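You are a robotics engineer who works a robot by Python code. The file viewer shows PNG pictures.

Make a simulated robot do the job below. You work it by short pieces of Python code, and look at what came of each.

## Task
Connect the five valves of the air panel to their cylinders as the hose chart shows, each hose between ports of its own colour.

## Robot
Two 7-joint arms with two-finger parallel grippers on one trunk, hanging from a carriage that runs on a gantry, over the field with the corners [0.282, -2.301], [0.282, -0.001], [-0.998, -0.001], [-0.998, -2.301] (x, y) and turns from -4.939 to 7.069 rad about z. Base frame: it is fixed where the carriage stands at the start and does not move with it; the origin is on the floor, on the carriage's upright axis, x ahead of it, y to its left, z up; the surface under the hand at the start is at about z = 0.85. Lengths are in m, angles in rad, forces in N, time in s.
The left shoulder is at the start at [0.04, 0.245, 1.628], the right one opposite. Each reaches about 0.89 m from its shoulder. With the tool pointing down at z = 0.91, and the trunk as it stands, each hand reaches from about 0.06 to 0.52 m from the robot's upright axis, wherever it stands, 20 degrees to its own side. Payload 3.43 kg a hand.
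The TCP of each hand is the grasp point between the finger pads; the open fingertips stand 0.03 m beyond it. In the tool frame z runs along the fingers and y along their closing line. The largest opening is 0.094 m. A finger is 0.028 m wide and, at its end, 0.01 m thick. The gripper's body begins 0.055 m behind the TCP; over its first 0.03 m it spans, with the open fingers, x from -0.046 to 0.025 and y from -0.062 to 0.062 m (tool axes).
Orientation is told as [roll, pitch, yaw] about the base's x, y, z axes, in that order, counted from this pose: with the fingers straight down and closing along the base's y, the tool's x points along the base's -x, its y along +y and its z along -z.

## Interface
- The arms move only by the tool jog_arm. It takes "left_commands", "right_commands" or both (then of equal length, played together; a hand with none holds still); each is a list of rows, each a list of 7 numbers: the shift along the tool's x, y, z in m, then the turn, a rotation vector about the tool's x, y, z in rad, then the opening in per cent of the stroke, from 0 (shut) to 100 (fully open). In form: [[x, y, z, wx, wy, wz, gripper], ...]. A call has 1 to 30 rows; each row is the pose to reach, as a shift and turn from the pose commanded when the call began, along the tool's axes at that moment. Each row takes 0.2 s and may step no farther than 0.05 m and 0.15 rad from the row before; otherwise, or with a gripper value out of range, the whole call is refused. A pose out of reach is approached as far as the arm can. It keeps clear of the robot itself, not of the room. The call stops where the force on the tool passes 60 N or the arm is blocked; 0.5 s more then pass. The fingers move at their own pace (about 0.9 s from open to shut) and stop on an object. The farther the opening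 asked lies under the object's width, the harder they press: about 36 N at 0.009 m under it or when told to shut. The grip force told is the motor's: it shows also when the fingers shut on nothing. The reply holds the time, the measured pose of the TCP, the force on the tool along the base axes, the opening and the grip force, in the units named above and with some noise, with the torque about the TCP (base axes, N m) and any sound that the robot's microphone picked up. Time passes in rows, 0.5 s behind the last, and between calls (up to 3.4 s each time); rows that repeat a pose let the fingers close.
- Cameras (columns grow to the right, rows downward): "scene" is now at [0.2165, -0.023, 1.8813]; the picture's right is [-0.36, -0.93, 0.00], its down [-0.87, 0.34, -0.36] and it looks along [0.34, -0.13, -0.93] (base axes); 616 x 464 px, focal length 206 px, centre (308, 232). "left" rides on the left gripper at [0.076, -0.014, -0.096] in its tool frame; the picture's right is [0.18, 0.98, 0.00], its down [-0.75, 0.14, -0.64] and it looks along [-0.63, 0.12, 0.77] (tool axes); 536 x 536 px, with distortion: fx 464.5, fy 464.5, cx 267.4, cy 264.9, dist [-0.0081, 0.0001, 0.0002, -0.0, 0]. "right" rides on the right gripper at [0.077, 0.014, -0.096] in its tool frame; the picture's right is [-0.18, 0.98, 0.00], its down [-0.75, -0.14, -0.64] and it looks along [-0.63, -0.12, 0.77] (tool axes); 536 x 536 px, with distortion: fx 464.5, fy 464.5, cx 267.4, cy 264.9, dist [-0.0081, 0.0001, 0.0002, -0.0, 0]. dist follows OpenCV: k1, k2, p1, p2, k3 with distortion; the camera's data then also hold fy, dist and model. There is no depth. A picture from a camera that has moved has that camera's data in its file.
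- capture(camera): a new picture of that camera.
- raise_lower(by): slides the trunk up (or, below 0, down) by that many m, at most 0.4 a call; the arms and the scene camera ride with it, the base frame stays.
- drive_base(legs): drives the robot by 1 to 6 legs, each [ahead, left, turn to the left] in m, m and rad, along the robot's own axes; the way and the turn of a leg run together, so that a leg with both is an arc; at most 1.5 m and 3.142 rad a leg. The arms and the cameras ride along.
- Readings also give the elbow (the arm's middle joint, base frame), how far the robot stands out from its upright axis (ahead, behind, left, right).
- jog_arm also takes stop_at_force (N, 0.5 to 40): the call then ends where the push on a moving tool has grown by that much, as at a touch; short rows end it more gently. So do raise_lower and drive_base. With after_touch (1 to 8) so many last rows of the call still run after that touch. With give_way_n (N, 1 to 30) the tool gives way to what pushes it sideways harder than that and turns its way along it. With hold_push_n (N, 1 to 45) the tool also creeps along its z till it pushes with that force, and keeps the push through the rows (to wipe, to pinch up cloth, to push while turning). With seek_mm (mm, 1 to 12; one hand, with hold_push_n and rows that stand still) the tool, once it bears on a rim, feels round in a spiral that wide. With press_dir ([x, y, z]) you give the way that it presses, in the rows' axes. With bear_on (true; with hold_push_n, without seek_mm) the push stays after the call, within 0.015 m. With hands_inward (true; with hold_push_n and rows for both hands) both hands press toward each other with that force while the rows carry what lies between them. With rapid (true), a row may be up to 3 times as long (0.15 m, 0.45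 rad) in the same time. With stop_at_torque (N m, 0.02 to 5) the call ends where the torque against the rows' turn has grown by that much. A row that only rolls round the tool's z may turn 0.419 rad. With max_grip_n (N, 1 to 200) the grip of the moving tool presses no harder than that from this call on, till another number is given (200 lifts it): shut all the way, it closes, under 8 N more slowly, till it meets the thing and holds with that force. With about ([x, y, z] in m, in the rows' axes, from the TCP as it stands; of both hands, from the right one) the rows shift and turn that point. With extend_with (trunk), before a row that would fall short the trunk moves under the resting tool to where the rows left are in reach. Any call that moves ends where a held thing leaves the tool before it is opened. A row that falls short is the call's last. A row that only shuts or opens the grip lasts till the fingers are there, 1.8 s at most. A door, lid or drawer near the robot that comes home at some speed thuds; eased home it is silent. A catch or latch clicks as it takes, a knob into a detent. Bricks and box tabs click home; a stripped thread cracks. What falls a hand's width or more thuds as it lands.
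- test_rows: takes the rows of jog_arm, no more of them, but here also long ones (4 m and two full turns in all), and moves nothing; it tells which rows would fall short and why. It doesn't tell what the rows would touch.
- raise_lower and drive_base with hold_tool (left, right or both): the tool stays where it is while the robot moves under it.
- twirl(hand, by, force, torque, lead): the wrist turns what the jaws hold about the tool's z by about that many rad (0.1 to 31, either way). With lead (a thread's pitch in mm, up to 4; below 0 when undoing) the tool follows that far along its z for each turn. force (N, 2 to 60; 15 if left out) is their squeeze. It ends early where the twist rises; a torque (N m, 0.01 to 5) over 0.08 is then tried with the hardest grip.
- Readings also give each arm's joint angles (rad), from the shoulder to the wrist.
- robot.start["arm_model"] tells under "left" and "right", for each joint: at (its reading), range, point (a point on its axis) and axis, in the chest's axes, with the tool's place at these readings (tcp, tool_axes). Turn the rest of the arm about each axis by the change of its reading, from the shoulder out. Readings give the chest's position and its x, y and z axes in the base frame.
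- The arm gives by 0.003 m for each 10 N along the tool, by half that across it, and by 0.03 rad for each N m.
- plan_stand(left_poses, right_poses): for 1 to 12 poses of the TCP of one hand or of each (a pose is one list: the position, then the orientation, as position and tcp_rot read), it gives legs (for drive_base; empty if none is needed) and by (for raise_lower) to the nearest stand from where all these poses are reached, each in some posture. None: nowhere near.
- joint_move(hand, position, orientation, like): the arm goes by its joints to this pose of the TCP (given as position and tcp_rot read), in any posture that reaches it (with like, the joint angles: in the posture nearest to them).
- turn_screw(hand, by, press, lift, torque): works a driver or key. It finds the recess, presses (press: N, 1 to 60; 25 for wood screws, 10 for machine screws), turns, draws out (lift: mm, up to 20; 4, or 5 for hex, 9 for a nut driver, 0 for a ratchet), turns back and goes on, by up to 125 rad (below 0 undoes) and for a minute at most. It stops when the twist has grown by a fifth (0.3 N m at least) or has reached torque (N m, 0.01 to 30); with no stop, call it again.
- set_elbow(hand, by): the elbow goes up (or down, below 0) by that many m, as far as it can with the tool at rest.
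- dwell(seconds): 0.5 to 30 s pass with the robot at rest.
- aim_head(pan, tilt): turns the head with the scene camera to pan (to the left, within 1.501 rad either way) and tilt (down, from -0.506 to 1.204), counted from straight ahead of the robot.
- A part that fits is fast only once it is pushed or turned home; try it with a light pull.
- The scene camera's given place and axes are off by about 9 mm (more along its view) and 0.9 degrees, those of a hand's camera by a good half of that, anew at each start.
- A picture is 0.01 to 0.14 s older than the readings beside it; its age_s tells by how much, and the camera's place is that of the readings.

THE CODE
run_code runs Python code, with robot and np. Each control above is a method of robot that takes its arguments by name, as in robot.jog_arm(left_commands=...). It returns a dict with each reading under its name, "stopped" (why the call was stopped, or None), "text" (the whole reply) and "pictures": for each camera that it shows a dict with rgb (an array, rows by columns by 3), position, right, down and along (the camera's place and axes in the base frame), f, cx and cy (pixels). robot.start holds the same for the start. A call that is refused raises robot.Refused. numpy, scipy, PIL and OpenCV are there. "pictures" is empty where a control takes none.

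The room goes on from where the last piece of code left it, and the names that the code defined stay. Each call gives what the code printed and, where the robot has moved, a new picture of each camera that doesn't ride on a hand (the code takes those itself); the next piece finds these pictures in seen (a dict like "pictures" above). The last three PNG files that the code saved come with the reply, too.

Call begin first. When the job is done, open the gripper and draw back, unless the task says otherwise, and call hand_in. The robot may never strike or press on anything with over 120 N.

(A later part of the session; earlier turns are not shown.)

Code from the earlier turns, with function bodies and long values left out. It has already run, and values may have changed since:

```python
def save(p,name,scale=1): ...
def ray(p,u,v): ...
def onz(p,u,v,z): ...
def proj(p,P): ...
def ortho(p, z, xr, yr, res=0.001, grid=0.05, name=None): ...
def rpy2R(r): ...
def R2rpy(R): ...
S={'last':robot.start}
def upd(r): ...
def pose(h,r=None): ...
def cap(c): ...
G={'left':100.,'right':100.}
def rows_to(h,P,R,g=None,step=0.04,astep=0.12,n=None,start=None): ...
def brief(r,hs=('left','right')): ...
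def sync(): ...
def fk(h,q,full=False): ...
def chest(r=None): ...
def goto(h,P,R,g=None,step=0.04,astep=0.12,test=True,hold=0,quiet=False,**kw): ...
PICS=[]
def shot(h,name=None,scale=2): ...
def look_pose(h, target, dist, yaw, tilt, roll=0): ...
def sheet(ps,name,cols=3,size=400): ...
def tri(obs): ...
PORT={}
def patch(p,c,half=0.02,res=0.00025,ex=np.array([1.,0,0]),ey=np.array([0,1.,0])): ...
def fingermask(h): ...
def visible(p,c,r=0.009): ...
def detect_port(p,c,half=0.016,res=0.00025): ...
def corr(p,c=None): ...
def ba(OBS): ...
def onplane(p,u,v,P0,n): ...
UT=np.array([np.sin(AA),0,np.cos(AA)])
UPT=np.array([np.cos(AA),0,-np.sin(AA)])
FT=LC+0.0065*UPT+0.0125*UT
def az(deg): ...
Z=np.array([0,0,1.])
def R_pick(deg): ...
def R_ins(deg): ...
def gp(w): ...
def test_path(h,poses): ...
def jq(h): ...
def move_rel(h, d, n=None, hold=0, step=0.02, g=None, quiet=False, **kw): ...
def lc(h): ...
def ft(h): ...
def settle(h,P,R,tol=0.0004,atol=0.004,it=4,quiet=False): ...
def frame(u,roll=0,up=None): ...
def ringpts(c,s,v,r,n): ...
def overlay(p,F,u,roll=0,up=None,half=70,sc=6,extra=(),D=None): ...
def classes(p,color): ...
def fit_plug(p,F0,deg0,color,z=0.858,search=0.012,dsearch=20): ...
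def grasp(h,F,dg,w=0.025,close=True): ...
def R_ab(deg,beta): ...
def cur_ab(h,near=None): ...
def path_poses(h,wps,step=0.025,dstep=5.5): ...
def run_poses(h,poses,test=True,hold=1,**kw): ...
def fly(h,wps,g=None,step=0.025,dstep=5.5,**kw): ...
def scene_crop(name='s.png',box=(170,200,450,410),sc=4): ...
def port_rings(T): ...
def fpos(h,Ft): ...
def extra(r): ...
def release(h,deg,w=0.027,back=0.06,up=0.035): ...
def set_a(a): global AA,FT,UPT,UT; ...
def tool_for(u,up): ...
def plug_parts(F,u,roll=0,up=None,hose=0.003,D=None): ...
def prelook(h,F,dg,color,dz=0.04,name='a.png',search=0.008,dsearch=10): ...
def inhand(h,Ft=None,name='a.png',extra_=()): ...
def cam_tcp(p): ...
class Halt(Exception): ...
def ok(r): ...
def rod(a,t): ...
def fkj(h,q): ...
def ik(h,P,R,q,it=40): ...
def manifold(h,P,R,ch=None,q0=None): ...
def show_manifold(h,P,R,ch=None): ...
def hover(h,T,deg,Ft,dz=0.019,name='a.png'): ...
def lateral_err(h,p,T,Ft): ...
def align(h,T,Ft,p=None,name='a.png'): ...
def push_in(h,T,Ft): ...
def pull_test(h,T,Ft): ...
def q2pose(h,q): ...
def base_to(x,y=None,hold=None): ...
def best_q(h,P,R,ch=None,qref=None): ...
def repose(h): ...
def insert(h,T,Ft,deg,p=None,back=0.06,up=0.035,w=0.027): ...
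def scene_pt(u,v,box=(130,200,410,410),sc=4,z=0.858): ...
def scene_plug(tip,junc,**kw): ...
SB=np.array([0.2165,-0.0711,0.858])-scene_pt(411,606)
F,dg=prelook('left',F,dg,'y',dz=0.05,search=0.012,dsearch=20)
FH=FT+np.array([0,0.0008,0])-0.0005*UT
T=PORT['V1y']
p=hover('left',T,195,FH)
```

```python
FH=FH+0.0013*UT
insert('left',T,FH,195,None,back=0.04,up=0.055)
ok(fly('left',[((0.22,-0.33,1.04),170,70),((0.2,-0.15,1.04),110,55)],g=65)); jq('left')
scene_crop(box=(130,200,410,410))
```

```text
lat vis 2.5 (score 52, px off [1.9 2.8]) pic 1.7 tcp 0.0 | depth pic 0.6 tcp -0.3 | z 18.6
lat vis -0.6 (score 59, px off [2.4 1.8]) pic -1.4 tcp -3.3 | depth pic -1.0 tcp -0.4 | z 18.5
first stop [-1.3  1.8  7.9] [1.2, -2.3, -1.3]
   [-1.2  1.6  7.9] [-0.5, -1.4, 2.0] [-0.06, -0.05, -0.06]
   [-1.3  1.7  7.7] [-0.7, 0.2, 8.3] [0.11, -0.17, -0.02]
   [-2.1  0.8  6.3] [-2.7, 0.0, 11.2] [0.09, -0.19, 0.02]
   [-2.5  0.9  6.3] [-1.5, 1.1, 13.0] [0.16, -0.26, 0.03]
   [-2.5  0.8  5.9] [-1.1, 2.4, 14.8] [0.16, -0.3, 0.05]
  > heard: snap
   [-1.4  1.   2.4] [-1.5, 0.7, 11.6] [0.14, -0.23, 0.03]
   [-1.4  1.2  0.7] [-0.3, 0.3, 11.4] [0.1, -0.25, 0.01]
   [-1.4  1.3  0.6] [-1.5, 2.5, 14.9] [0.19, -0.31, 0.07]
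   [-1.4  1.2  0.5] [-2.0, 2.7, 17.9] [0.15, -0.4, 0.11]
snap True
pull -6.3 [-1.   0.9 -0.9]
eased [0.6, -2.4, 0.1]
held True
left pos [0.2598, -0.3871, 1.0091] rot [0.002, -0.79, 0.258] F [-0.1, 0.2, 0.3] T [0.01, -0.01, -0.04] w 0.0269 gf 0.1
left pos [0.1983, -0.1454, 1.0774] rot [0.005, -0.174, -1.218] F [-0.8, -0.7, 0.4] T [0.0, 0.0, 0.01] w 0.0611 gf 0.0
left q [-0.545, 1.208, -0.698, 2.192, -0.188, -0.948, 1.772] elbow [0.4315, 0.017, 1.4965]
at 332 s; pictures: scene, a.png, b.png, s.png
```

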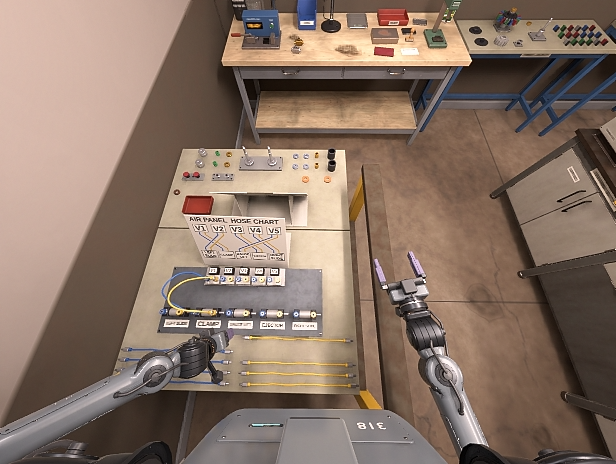

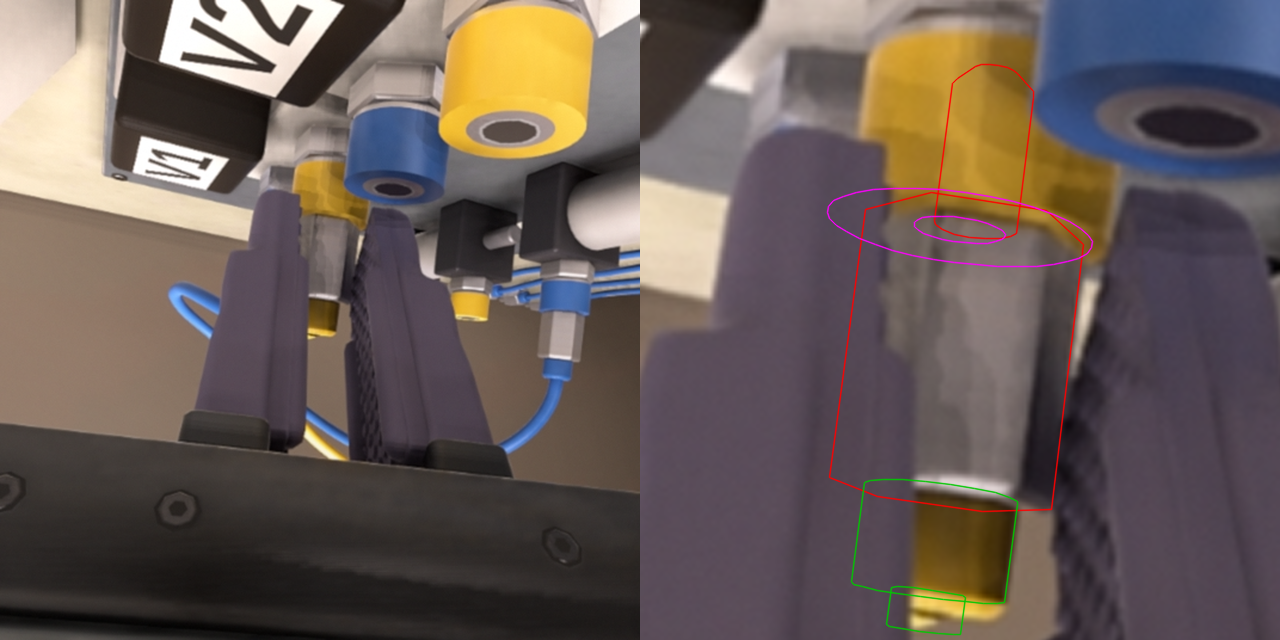

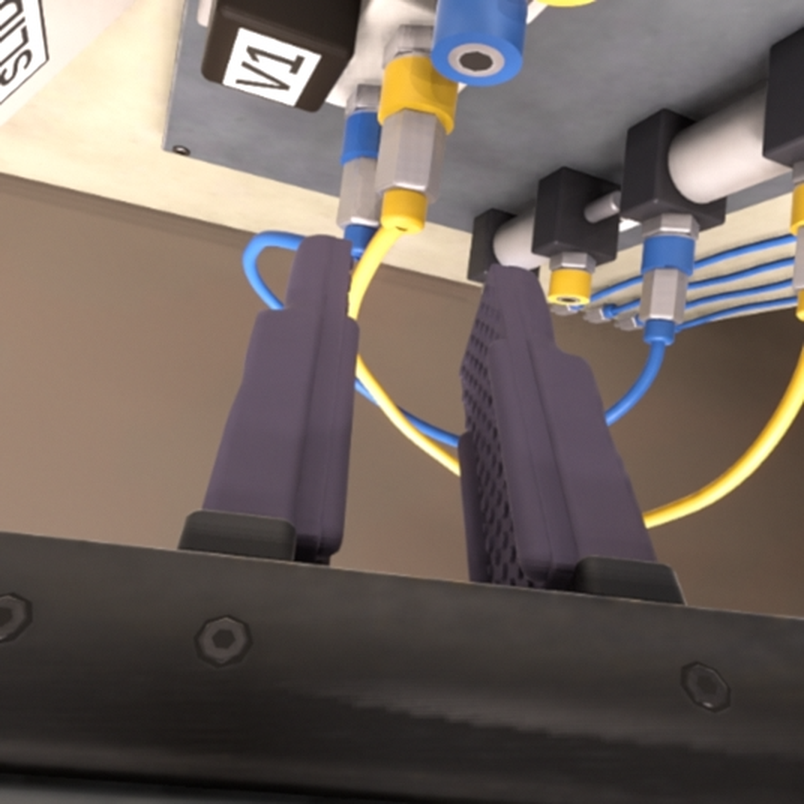

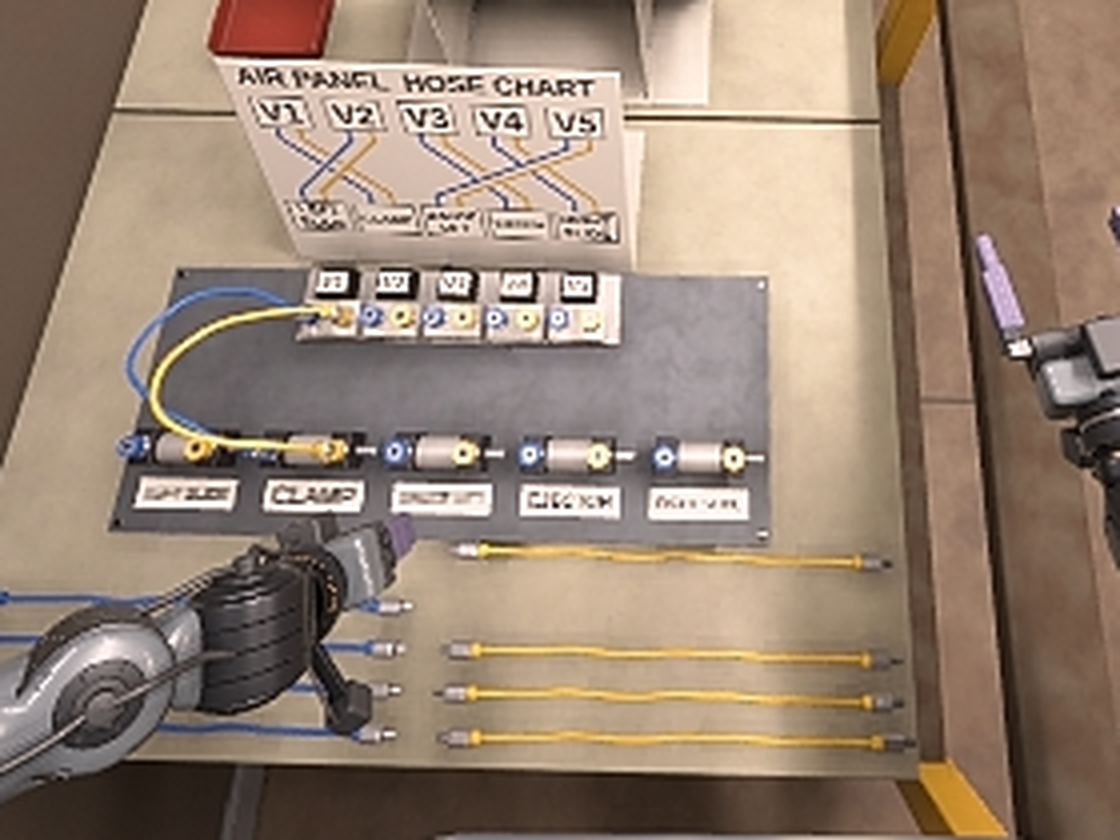

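```python
def elbow_down(h='left',by=-0.2):
    r=upd(robot.set_elbow(hand=h,by=by)); 
    if r['stopped']: print(r['stopped'])
    jq(h)
ok(fly('left',[((0.17,-0.09,1.0),130,40)])); elbow_down()
base_to(0.02,-0.005); brief(S['last'],('left',))
ok(fly('left',[((0.25,-0.075,0.95),165,15)])); jq('left')
F,dg=prelook('left',(0.2295,-0.071),180,'b')
```

```text
left pos [0.1734, -0.0933, 1.0361] rot [-0.008, 0.087, -0.874] F [-0.7, -0.4, -0.2] T [0.02, 0.0, 0.02] w 0.0611 gf 0.1
left q [-0.846, 0.091, 0.298, 2.03, -0.894, -1.145, 1.365] elbow [0.1602, 0.1924, 1.3834]
base [0.0181, -0.009, -1.549] None
left pos [0.3178, -0.0942, 1.0355] rot [-0.004, 0.088, -0.871] F [0.5, 1.1, -0.3] T [0.01, 0.0, -0.01] w 0.0611 gf 0.0
left pos [0.2689, -0.0791, 0.9803] rot [-0.003, 0.526, -0.265] F [-0.5, -0.5, -0.3] T [0.03, 0.0, 0.05] w 0.0611 gf 0.1
left q [-0.611, 0.086, 0.419, 1.599, -1.407, -0.846, 2.145] elbow [0.3058, 0.1314, 1.3357]
left pos [0.2582, -0.0721, 0.9229] rot [0.005, 0.777, 0.007] F [-0.2, -0.1, -0.4] T [-0.03, 0.0, 0.0] w 0.0611 gf 0.0
fit [ 0.2278 -0.0696  0.858 ] 180.0 -9.6
left q [-0.506, 0.251, 0.251, 1.138, -1.258, -0.356, 2.131] elbow [0.3556, 0.0919, 1.329]
at 341 s; pictures: scene, a.png
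```

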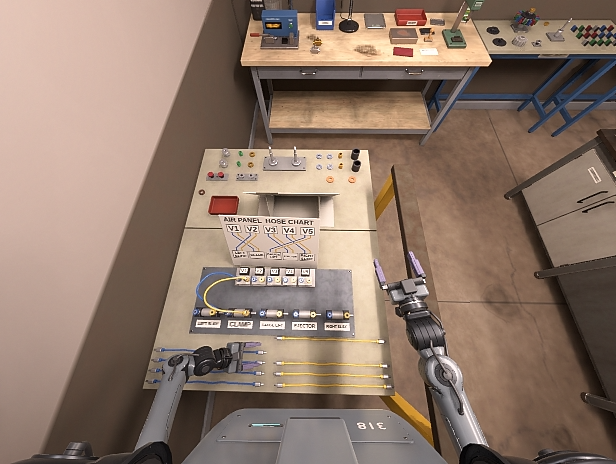

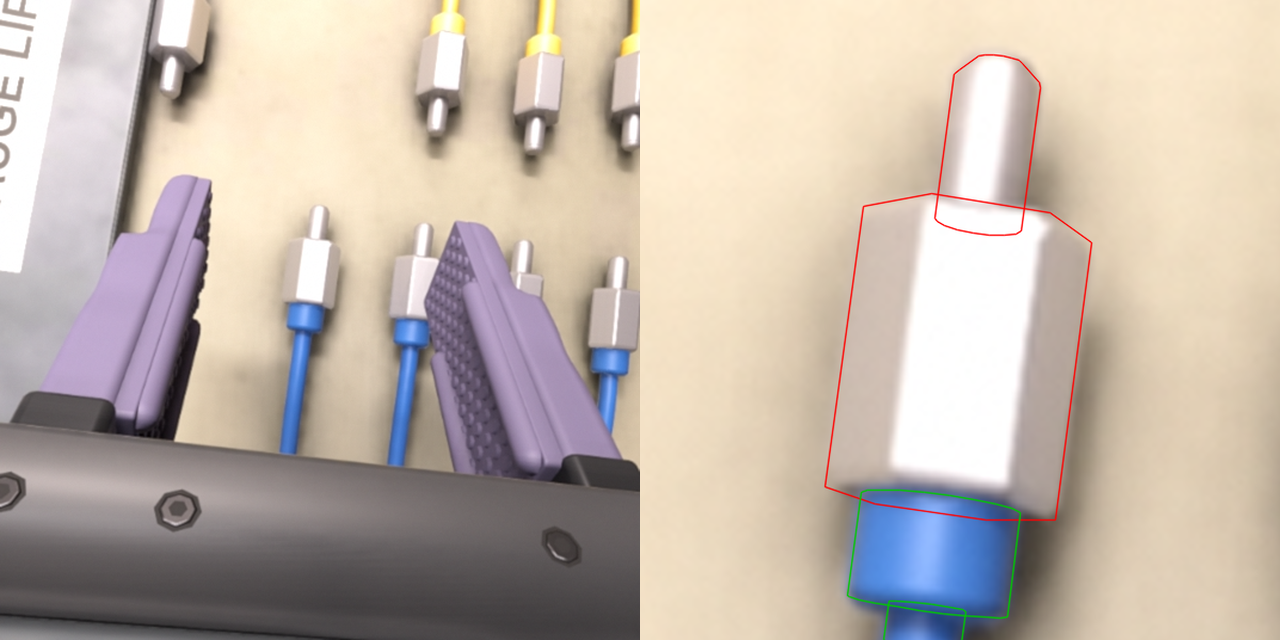

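```python
def grasp(h,F,dg,w=0.026,close=True):
    # relative move from the pose of the last picture
    Pp,Rp=cam_tcp(PICS[-1]); Pt,Rt=pose(h)
    R=R_pick(dg); P=np.array([F[0],F[1],0.858])-R@(FT+np.array([0,0.0007,0]))
    P0=Pp.copy(); P0[2]=0.5*(Pp[2]+Pt[2]); G[h]=gp(w)
    rows=rows_to(h,P+0.02*Z,R,step=0.008,astep=0.05,start=(P0,Rp)); rows+=[rows[-1]]*4
    t=robot.test_rows(**{h+'_commands':rows+[list(Rp.T@(P-P0))+rows[-1][3:]]})['text']
    if 'short' in t: print(t); return None
    ok(upd(robot.jog_arm(**{h+'_commands':rows})))
    dz=0.5*(0.02+pose(h)[0][2]-P[2])
    r=move_rel(h,[0,0,-dz],step=0.003,stop_at_force=4,quiet=True); print('lc',lc(h).round(4),'err',((pose(h)[0]-P)*1000).round(1),r['stopped'])
    if r['stopped'] and lc(h)[2]>0.8535: print('EARLY TOUCH'); return None
    if r['stopped']: move_rel(h,[0,0,0.001],quiet=True)
    if close: r=move_rel(h,[0,0,0],g=0,hold=4)
    return r
ok(grasp('left',F,dg,0.026))
FH=FT+np.array([0,0.0008,0]); T=PORT['C1b']
p=inhand('left',FH,'b.png')
ok(fly('left',[((F[0],F[1],0.895),dg,0),((0.215,-0.075,0.95),165,35),((0.36,-0.12,0.99),130,65),((0.49,-0.17,0.99),112,85),(T+0.04*Z,110,90)],step=0.02,dstep=4)); jq('left')
p=hover('left',T,110,FH); scene_crop(box=(130,200,410,410))
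```

```text
lc [ 0.244  -0.0712  0.8514] err [-0.2 -0.8  0.2] None
left pos [0.2553, -0.071, 0.8825] rot [-0.004, 0.786, -0.004] F [0.0, -0.2, 0.2] T [-0.04, 0.02, -0.01] w 0.017 gf 35.8
left pos [0.5169, -0.2048, 0.9918] rot [0.0, -0.783, -1.221] F [0.0, -0.7, -0.9] T [0.01, 0.06, -0.01] w 0.017 gf 36.1
left q [-0.641, 0.934, -0.614, 1.522, 0.609, -0.248, 1.18] elbow [0.5266, 0.0741, 1.4394]
settle 0 [-0.5 -0.   0.6] [-0.001  0.    -0.001]
at 356 s; pictures: scene, b.png, a.png, s.png
```

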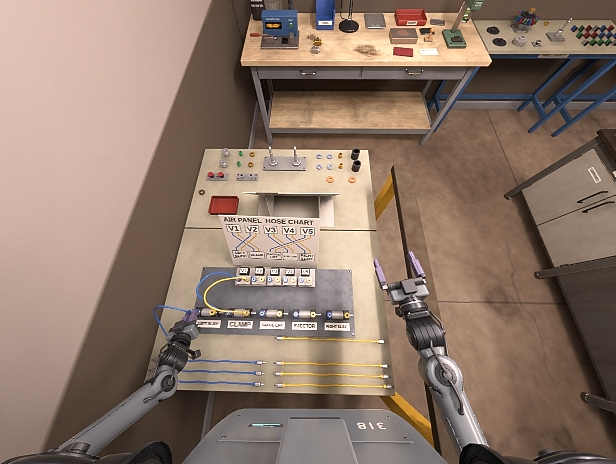

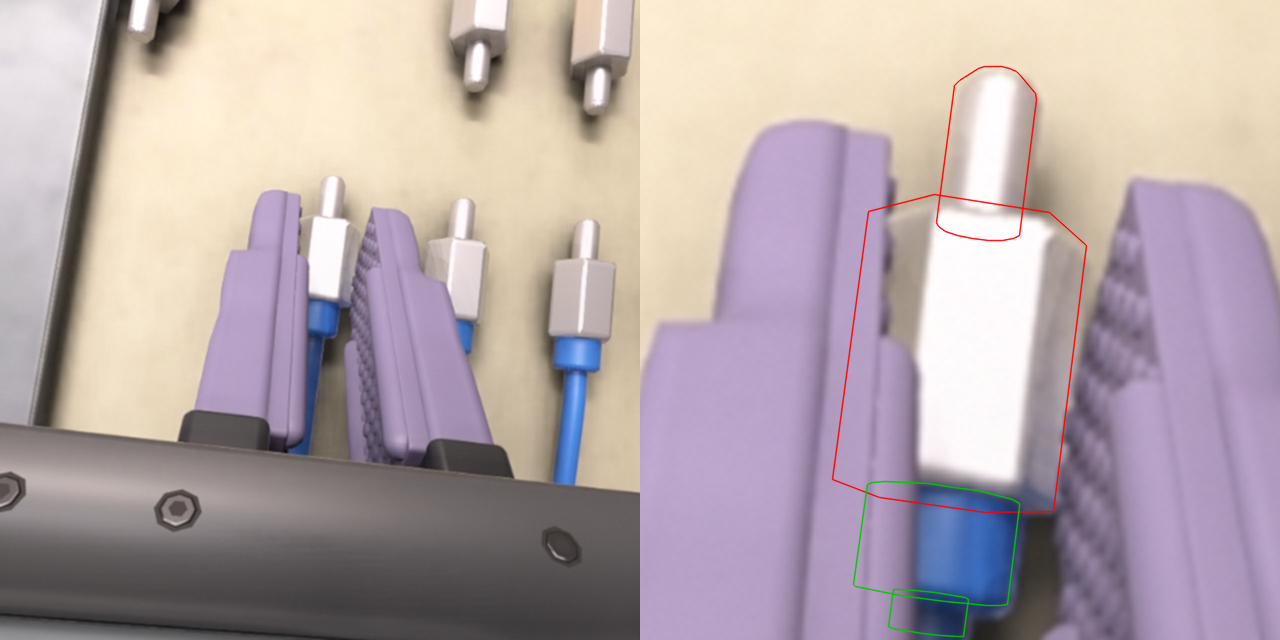

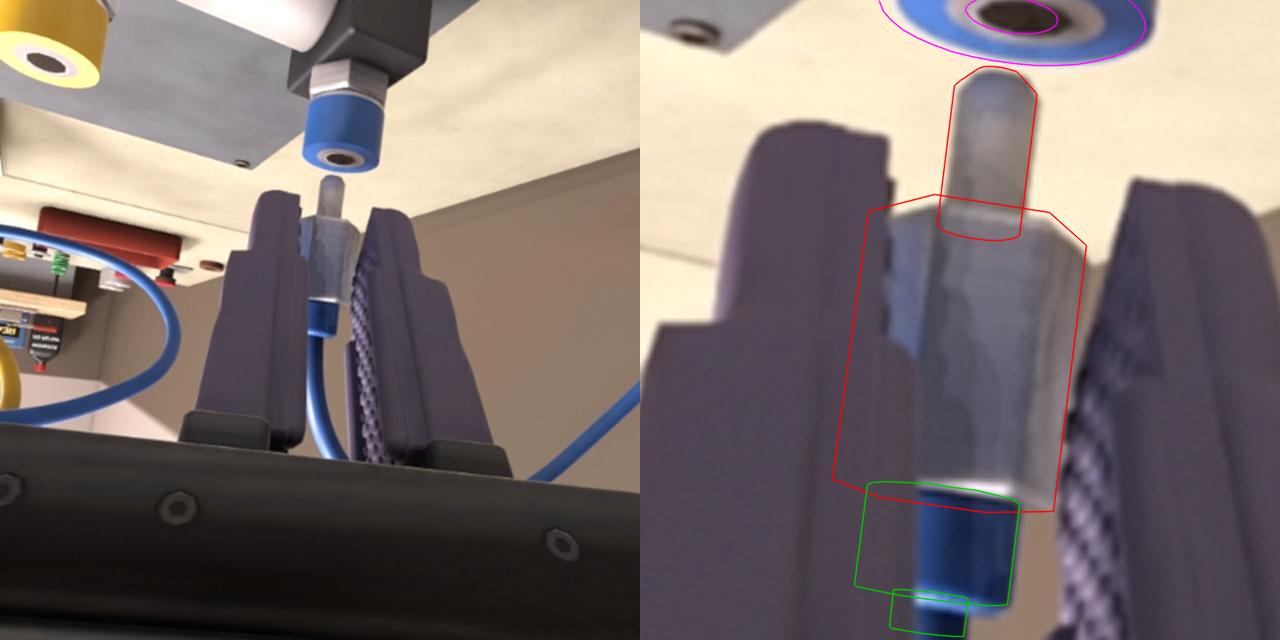

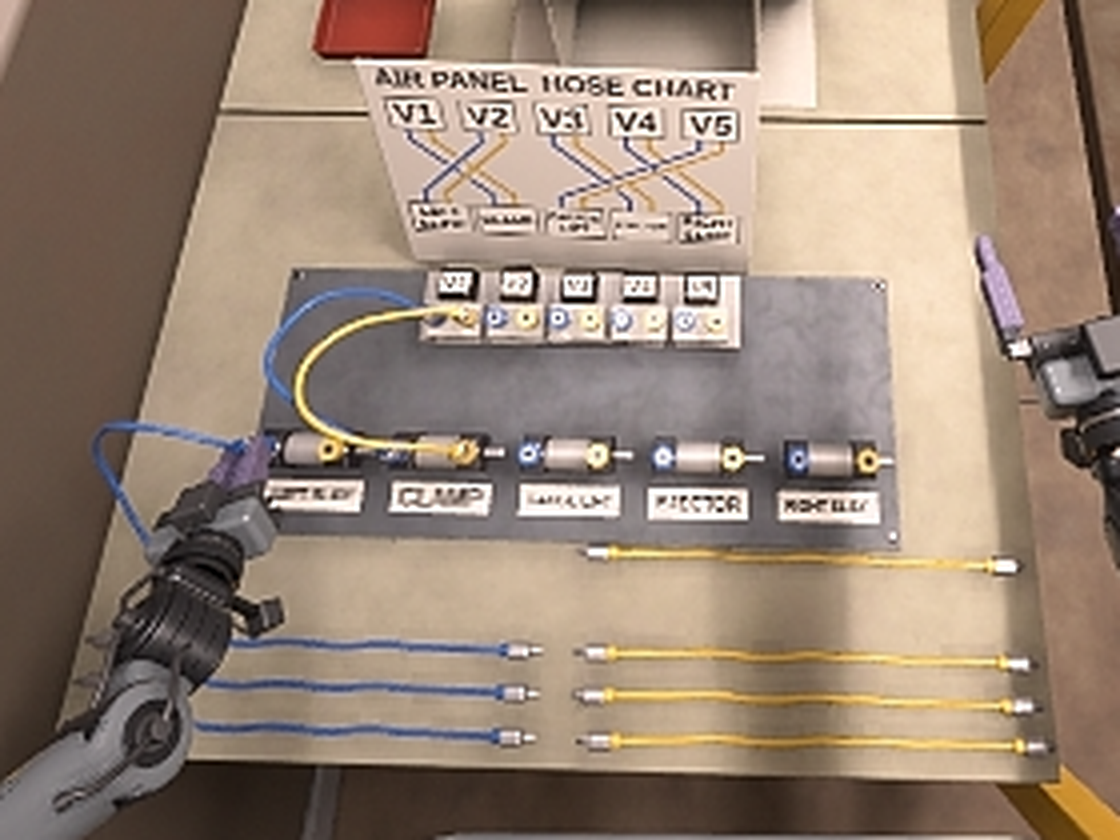

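```python
insert('left',T,FH,110,p,back=0.05,up=0.05)
ok(fly('left',[((0.46,-0.08,1.0),90,55)],g=65)); jq('left')
scene_crop(box=(130,200,410,410))
```

```text
lat vis 1.6 (score 82, px off [3.4 0.6]) pic 0.5 tcp 0.5 | depth pic -0.2 tcp -0.2 | z 19.6
lat vis -0.8 (score 87, px off [ 6.2 -3.5]) pic -2.7 tcp -1.8 | depth pic -0.7 tcp -0.4 | z 20.1
lat vis 0.7 (score 87, px off [6.5 0.4]) pic -1.5 tcp 0.8 | depth pic -0.8 tcp -0.7 | z 20.0
first stop [-0.   0.7  5.1] [-0.1, 0.2, -0.8]
   [-0.   0.7  5.1] [-0.4, 1.0, 3.4] [-0.01, 0.01, 0.01]
   [-0.1  0.7  5.1] [-0.7, 1.4, 6.2] [-0.1, -0.01, 0.04]
   [0.5 1.5 5.4] [-2.5, 3.6, 10.6] [-0.12, 0.02, -0.02]
   [0.3 1.4 5.1] [-3.1, 2.6, 11.6] [-0.16, -0.01, -0.03]
   [ 0.  -0.2  4.5] [-2.2, 2.9, 13.4] [-0.22, -0.06, -0.02]
   [ 0.5 -0.8  4. ] [-1.3, 3.6, 16.3] [-0.29, -0.06, 0.0]
   [-0.   0.7  1.9] [-2.2, 3.0, 14.5] [-0.32, -0.04, -0.03]
  > heard: snap
   [-0.   0.4  1.4] [-1.7, 1.6, 14.6] [-0.35, -0.09, -0.02]
   [0.1 0.4 1.3] [-3.2, 3.6, 18.5] [-0.44, -0.09, -0.02]
snap True
pull -7.8 [-0.1  0.7  1.4]
eased [0.0, 1.1, -1.7]
held True
left pos [0.4991, -0.156, 1.002] rot [-0.005, -0.786, -1.218] F [-0.5, -0.2, 0.5] T [0.0, 0.0, -0.01] w 0.027 gf 0.2
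left pos [0.4597, -0.0779, 1.0382] rot [0.006, -0.174, -1.578] F [-0.9, 0.5, 0.1] T [0.02, -0.01, 0.03] w 0.0608 gf 0.0
left q [-0.88, 1.382, -0.607, 1.944, 0.108, -0.468, 1.339] elbow [0.5944, 0.0151, 1.5557]
at 377 s; pictures: scene, a.png, b.png, s.png
```

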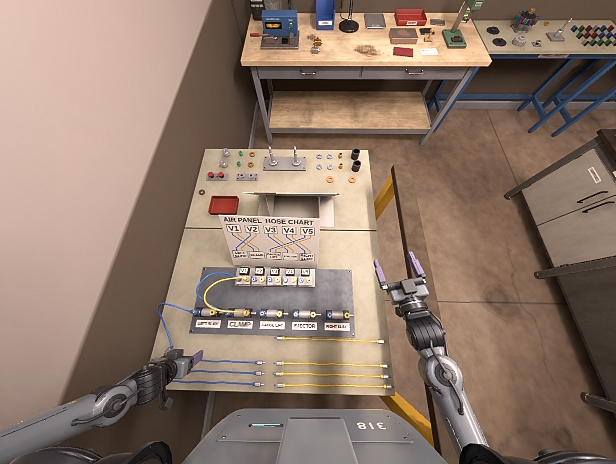

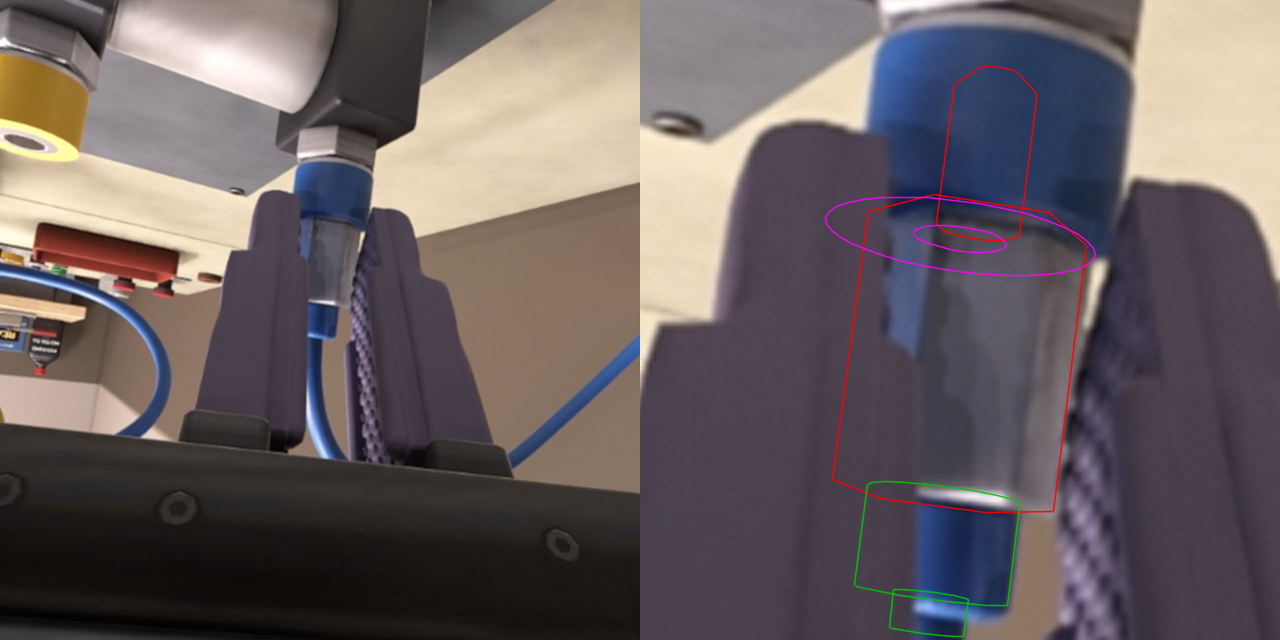

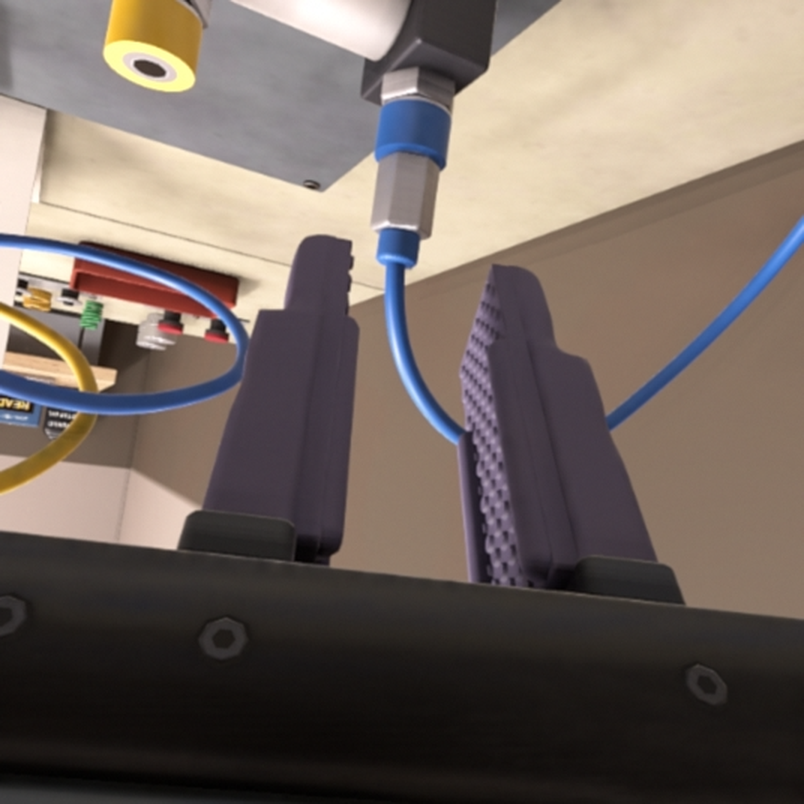

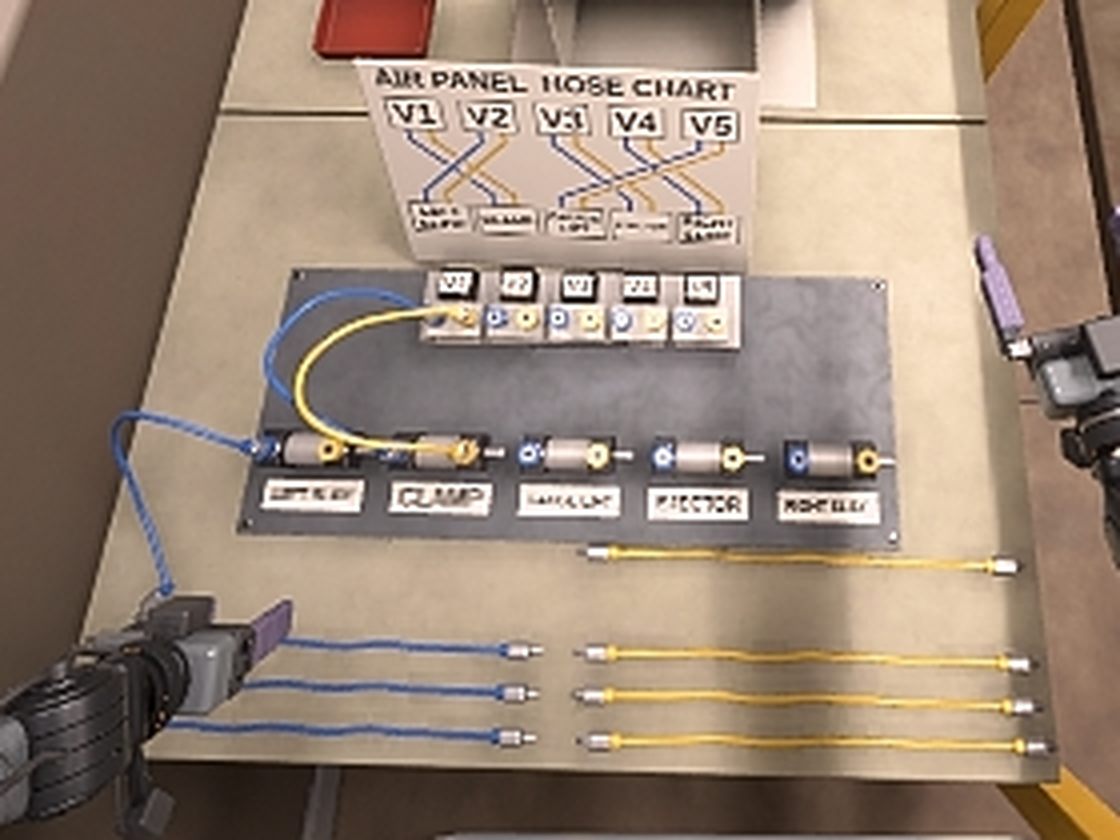

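```python
print(scene_pt(166,588)+SB)
elbow_down()
ok(fly('left',[((0.55,-0.06,0.98),45,30),((0.62,-0.06,0.95),25,12)],g=85,hold=2)); jq('left')
p=corr(shot('left','a.png',1.5)); ortho(p,0.858,(0.54,0.72),(-0.15,0.0),0.0002,0.01,'b.png')
```

```text
[ 0.63056495 -0.0823717   0.858     ]
left q [-1.115, 1.243, -0.264, 1.941, -0.005, -0.461, 1.232] elbow [0.5803, 0.0604, 1.5486]
left pos [0.5998, -0.068, 0.9786] rot [0.001, 0.572, -2.702] F [-0.2, 0.7, -0.9] T [-0.02, -0.01, 0.0] w 0.0801 gf 0.1
left q [-0.377, 1.121, -0.724, 1.482, -0.593, -0.892, 0.309] elbow [0.5607, 0.0045, 1.4662]
at 382 s; pictures: scene, a.png, b.png
```

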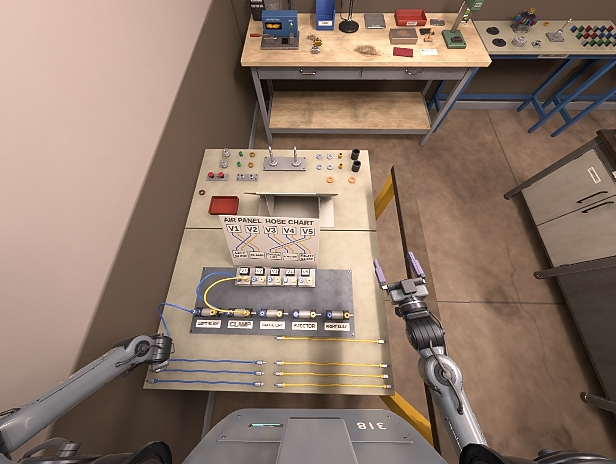

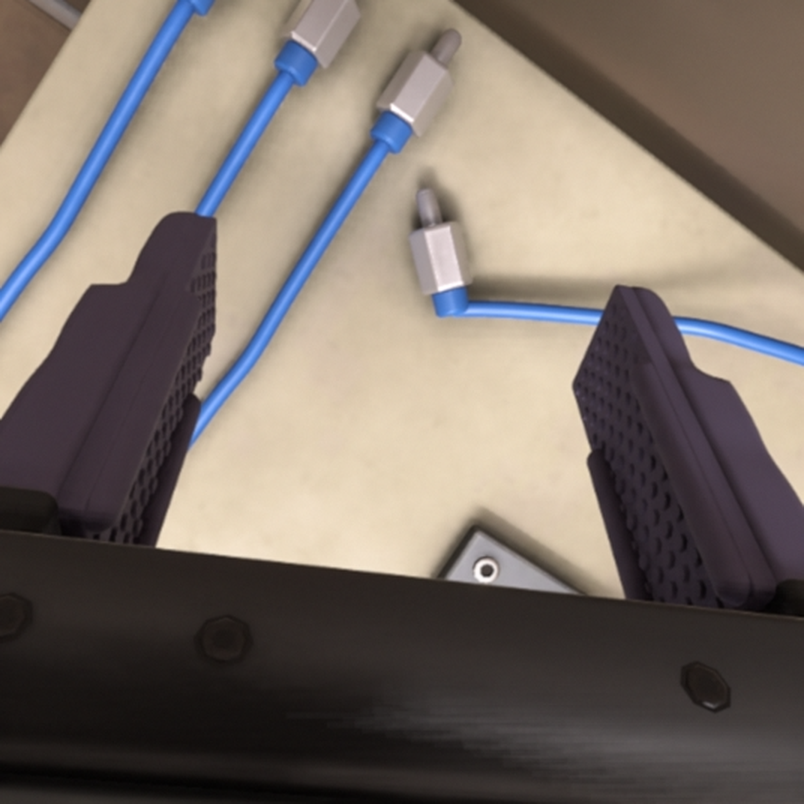

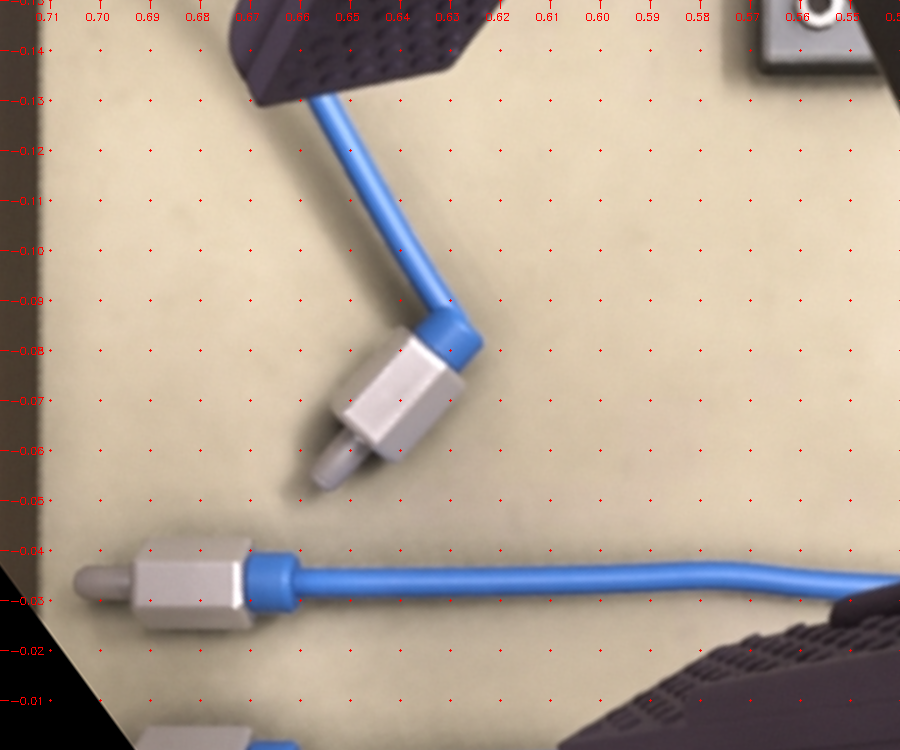

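```python
F,dg,s_=fit_plug(p,np.array([0.647,-0.063,0.858]),48,'b',search=0.004,dsearch=0); print(F,dg)
ok(fly('left',[((F[0],F[1],0.905),35,0)],g=65,hold=3)); jq('left')
p=corr(shot('left')); F,dg,s_=fit_plug(p,F,dg,'b',search=0.004,dsearch=0); print(F,dg)
sheet([p['rgb'],overlay(p,F,az(dg),half=60,sc=5)],'b.png',cols=2,size=640)
F2=F-0.011*az(dg)+0.011*az(35)
ok(grasp('left',F2,35,0.032))
FH=FT+np.array([0,0.0008,0]); T=PORT['V2b']
p=inhand('left',FH,'a.png')
```

```text
[ 0.64760438 -0.06245507  0.858     ] 49.311557676170835
left pos [0.6247, -0.0792, 0.9315] rot [-0.008, 0.787, -2.537] F [0.2, -0.1, -0.4] T [0.03, 0.03, 0.0] w 0.0609 gf 0.0
left q [-0.143, 0.84, -0.712, 1.019, -0.674, -1.033, 0.232] elbow [0.5058, -0.0231, 1.3887]
[ 0.6475648  -0.06346401  0.858     ] 49.90038547687904
lc [ 0.6346 -0.0734  0.8503] err [-1.2  1.  -0.9] None
left pos [0.6253, -0.0799, 0.8814] rot [0.003, 0.785, -2.53] F [0.0, 0.2, 0.3] T [-0.01, -0.02, 0.01] w 0.0169 gf 35.6
at 388 s; pictures: scene, b.png, a.png
```

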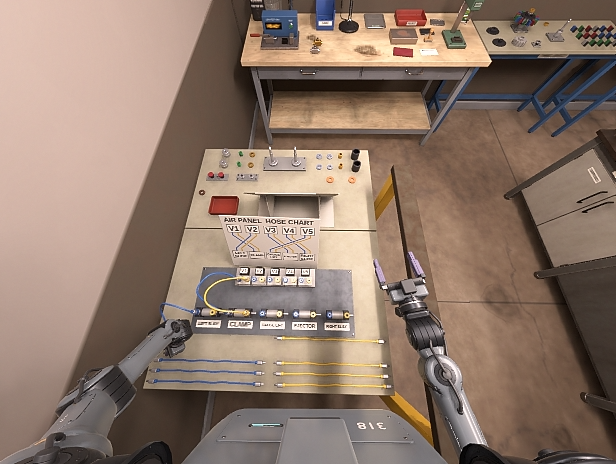

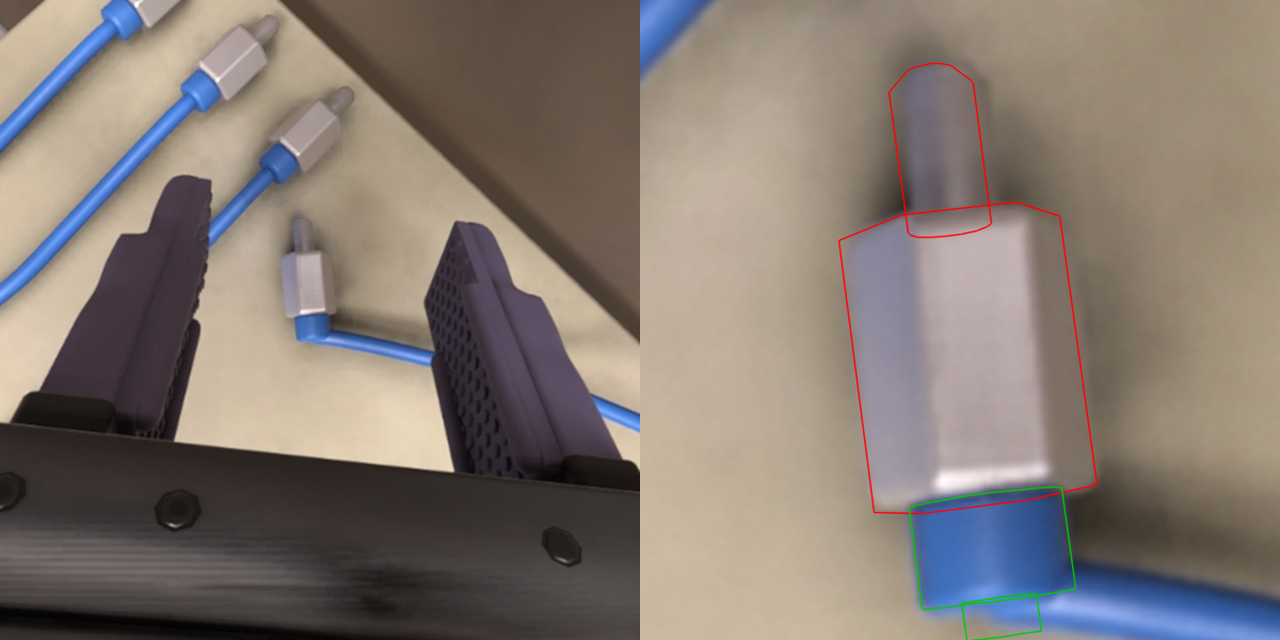

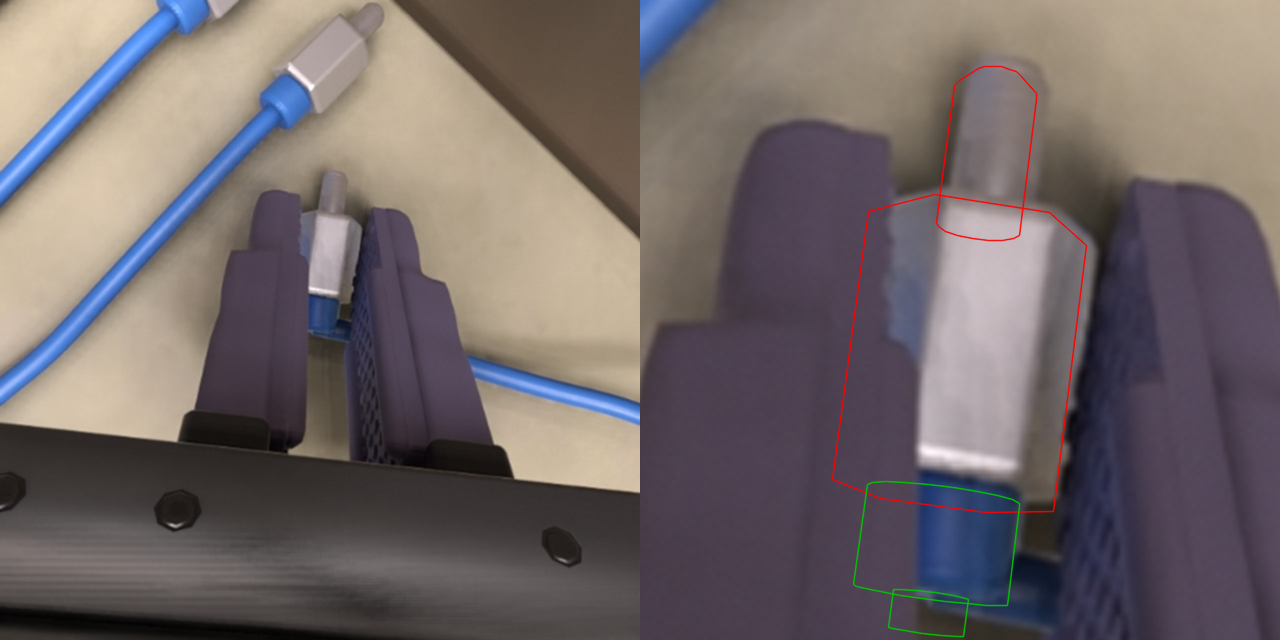

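```python
FH=FH+0.0006*UT+0.0008*UPT
ok(fly('left',[((0.648,-0.065,0.90),35,0),((0.63,-0.09,0.98),55,35),((0.56,-0.15,1.06),80,65)],step=0.02,dstep=4)); elbow_down()
ok(fly('left',[((0.46,-0.19,1.10),95,70),((0.36,-0.26,1.10),120,72)],step=0.02,dstep=4)); jq('left')
scene_crop(box=(130,200,410,410))
wp=[((0.28,-0.33,1.06),170,78),((0.275,-0.37,1.0),195,88),(T+0.05*Z,195,90)]
ps_=path_poses('left',wp,0.03,8); print(len(ps_),test_path('left',ps_[:30]))
```

```text
left pos [0.5617, -0.1396, 1.0953] rot [-0.004, -0.349, -1.745] F [-0.9, -0.3, 0.6] T [0.03, -0.02, 0.0] w 0.0169 gf 35.5
left q [-0.525, 0.162, 1.114, 1.709, -1.447, -0.702, 0.255] elbow [0.3464, 0.1167, 1.3322]
left pos [0.3524, -0.2494, 1.1335] rot [-0.001, -0.475, -1.042] F [0.7, 0.3, -0.6] T [0.0, -0.01, -0.02] w 0.0169 gf 35.5
left q [-0.756, -0.171, 0.113, 2.264, 0.34, -1.009, -0.033] elbow [0.206, 0.163, 1.3642]
12 every row is in reach
at 400 s; pictures: scene, s.png
```

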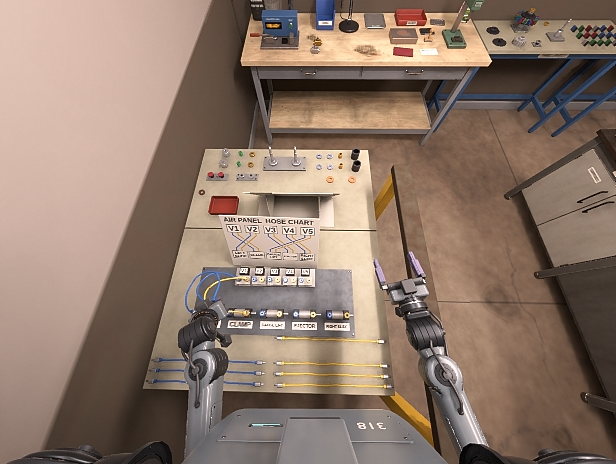

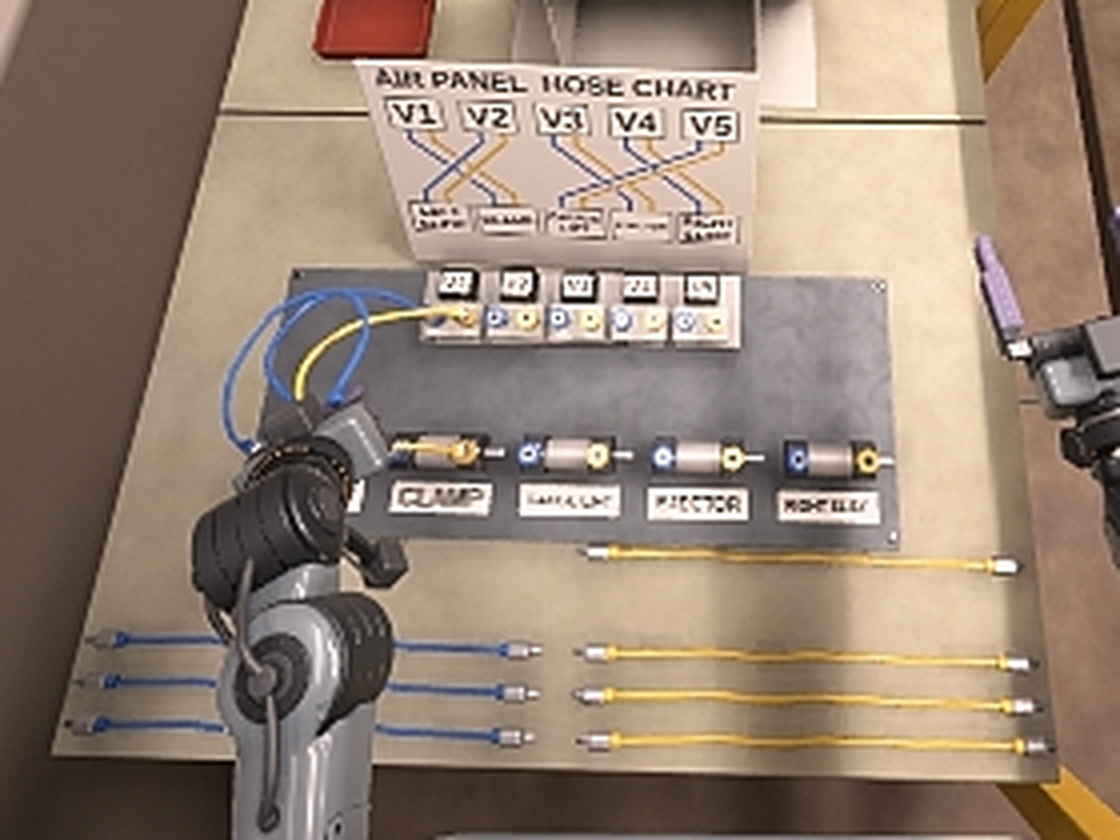

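```python
base_to(-0.12,-0.005,hold='left'); jq('left')
ok(fly('left',wp,step=0.015,dstep=4)); jq('left')
p=hover('left',T+np.array([0,0.0012,0]),195,FH); scene_crop(box=(130,200,410,410))
```

```text
base [-0.0101, -0.0024, -1.553] None
left q [-0.724, -0.18, 0.283, 2.248, 0.063, -1.038, 0.134] elbow [0.1782, 0.1628, 1.3548]
left pos [0.2623, -0.3765, 1.0045] rot [-0.002, -0.784, 0.266] F [-0.6, -0.2, -0.5] T [0.02, 0.0, 0.02] w 0.0169 gf 36.4
left q [0.325, 0.288, -1.058, 1.1, 0.496, -1.782, 2.154] elbow [0.3072, -0.1579, 1.3166]
settle 1 [-1.2 -0.2  0.6] [-0.003  0.002  0.001]
at 413 s; pictures: scene, a.png, s.png
```

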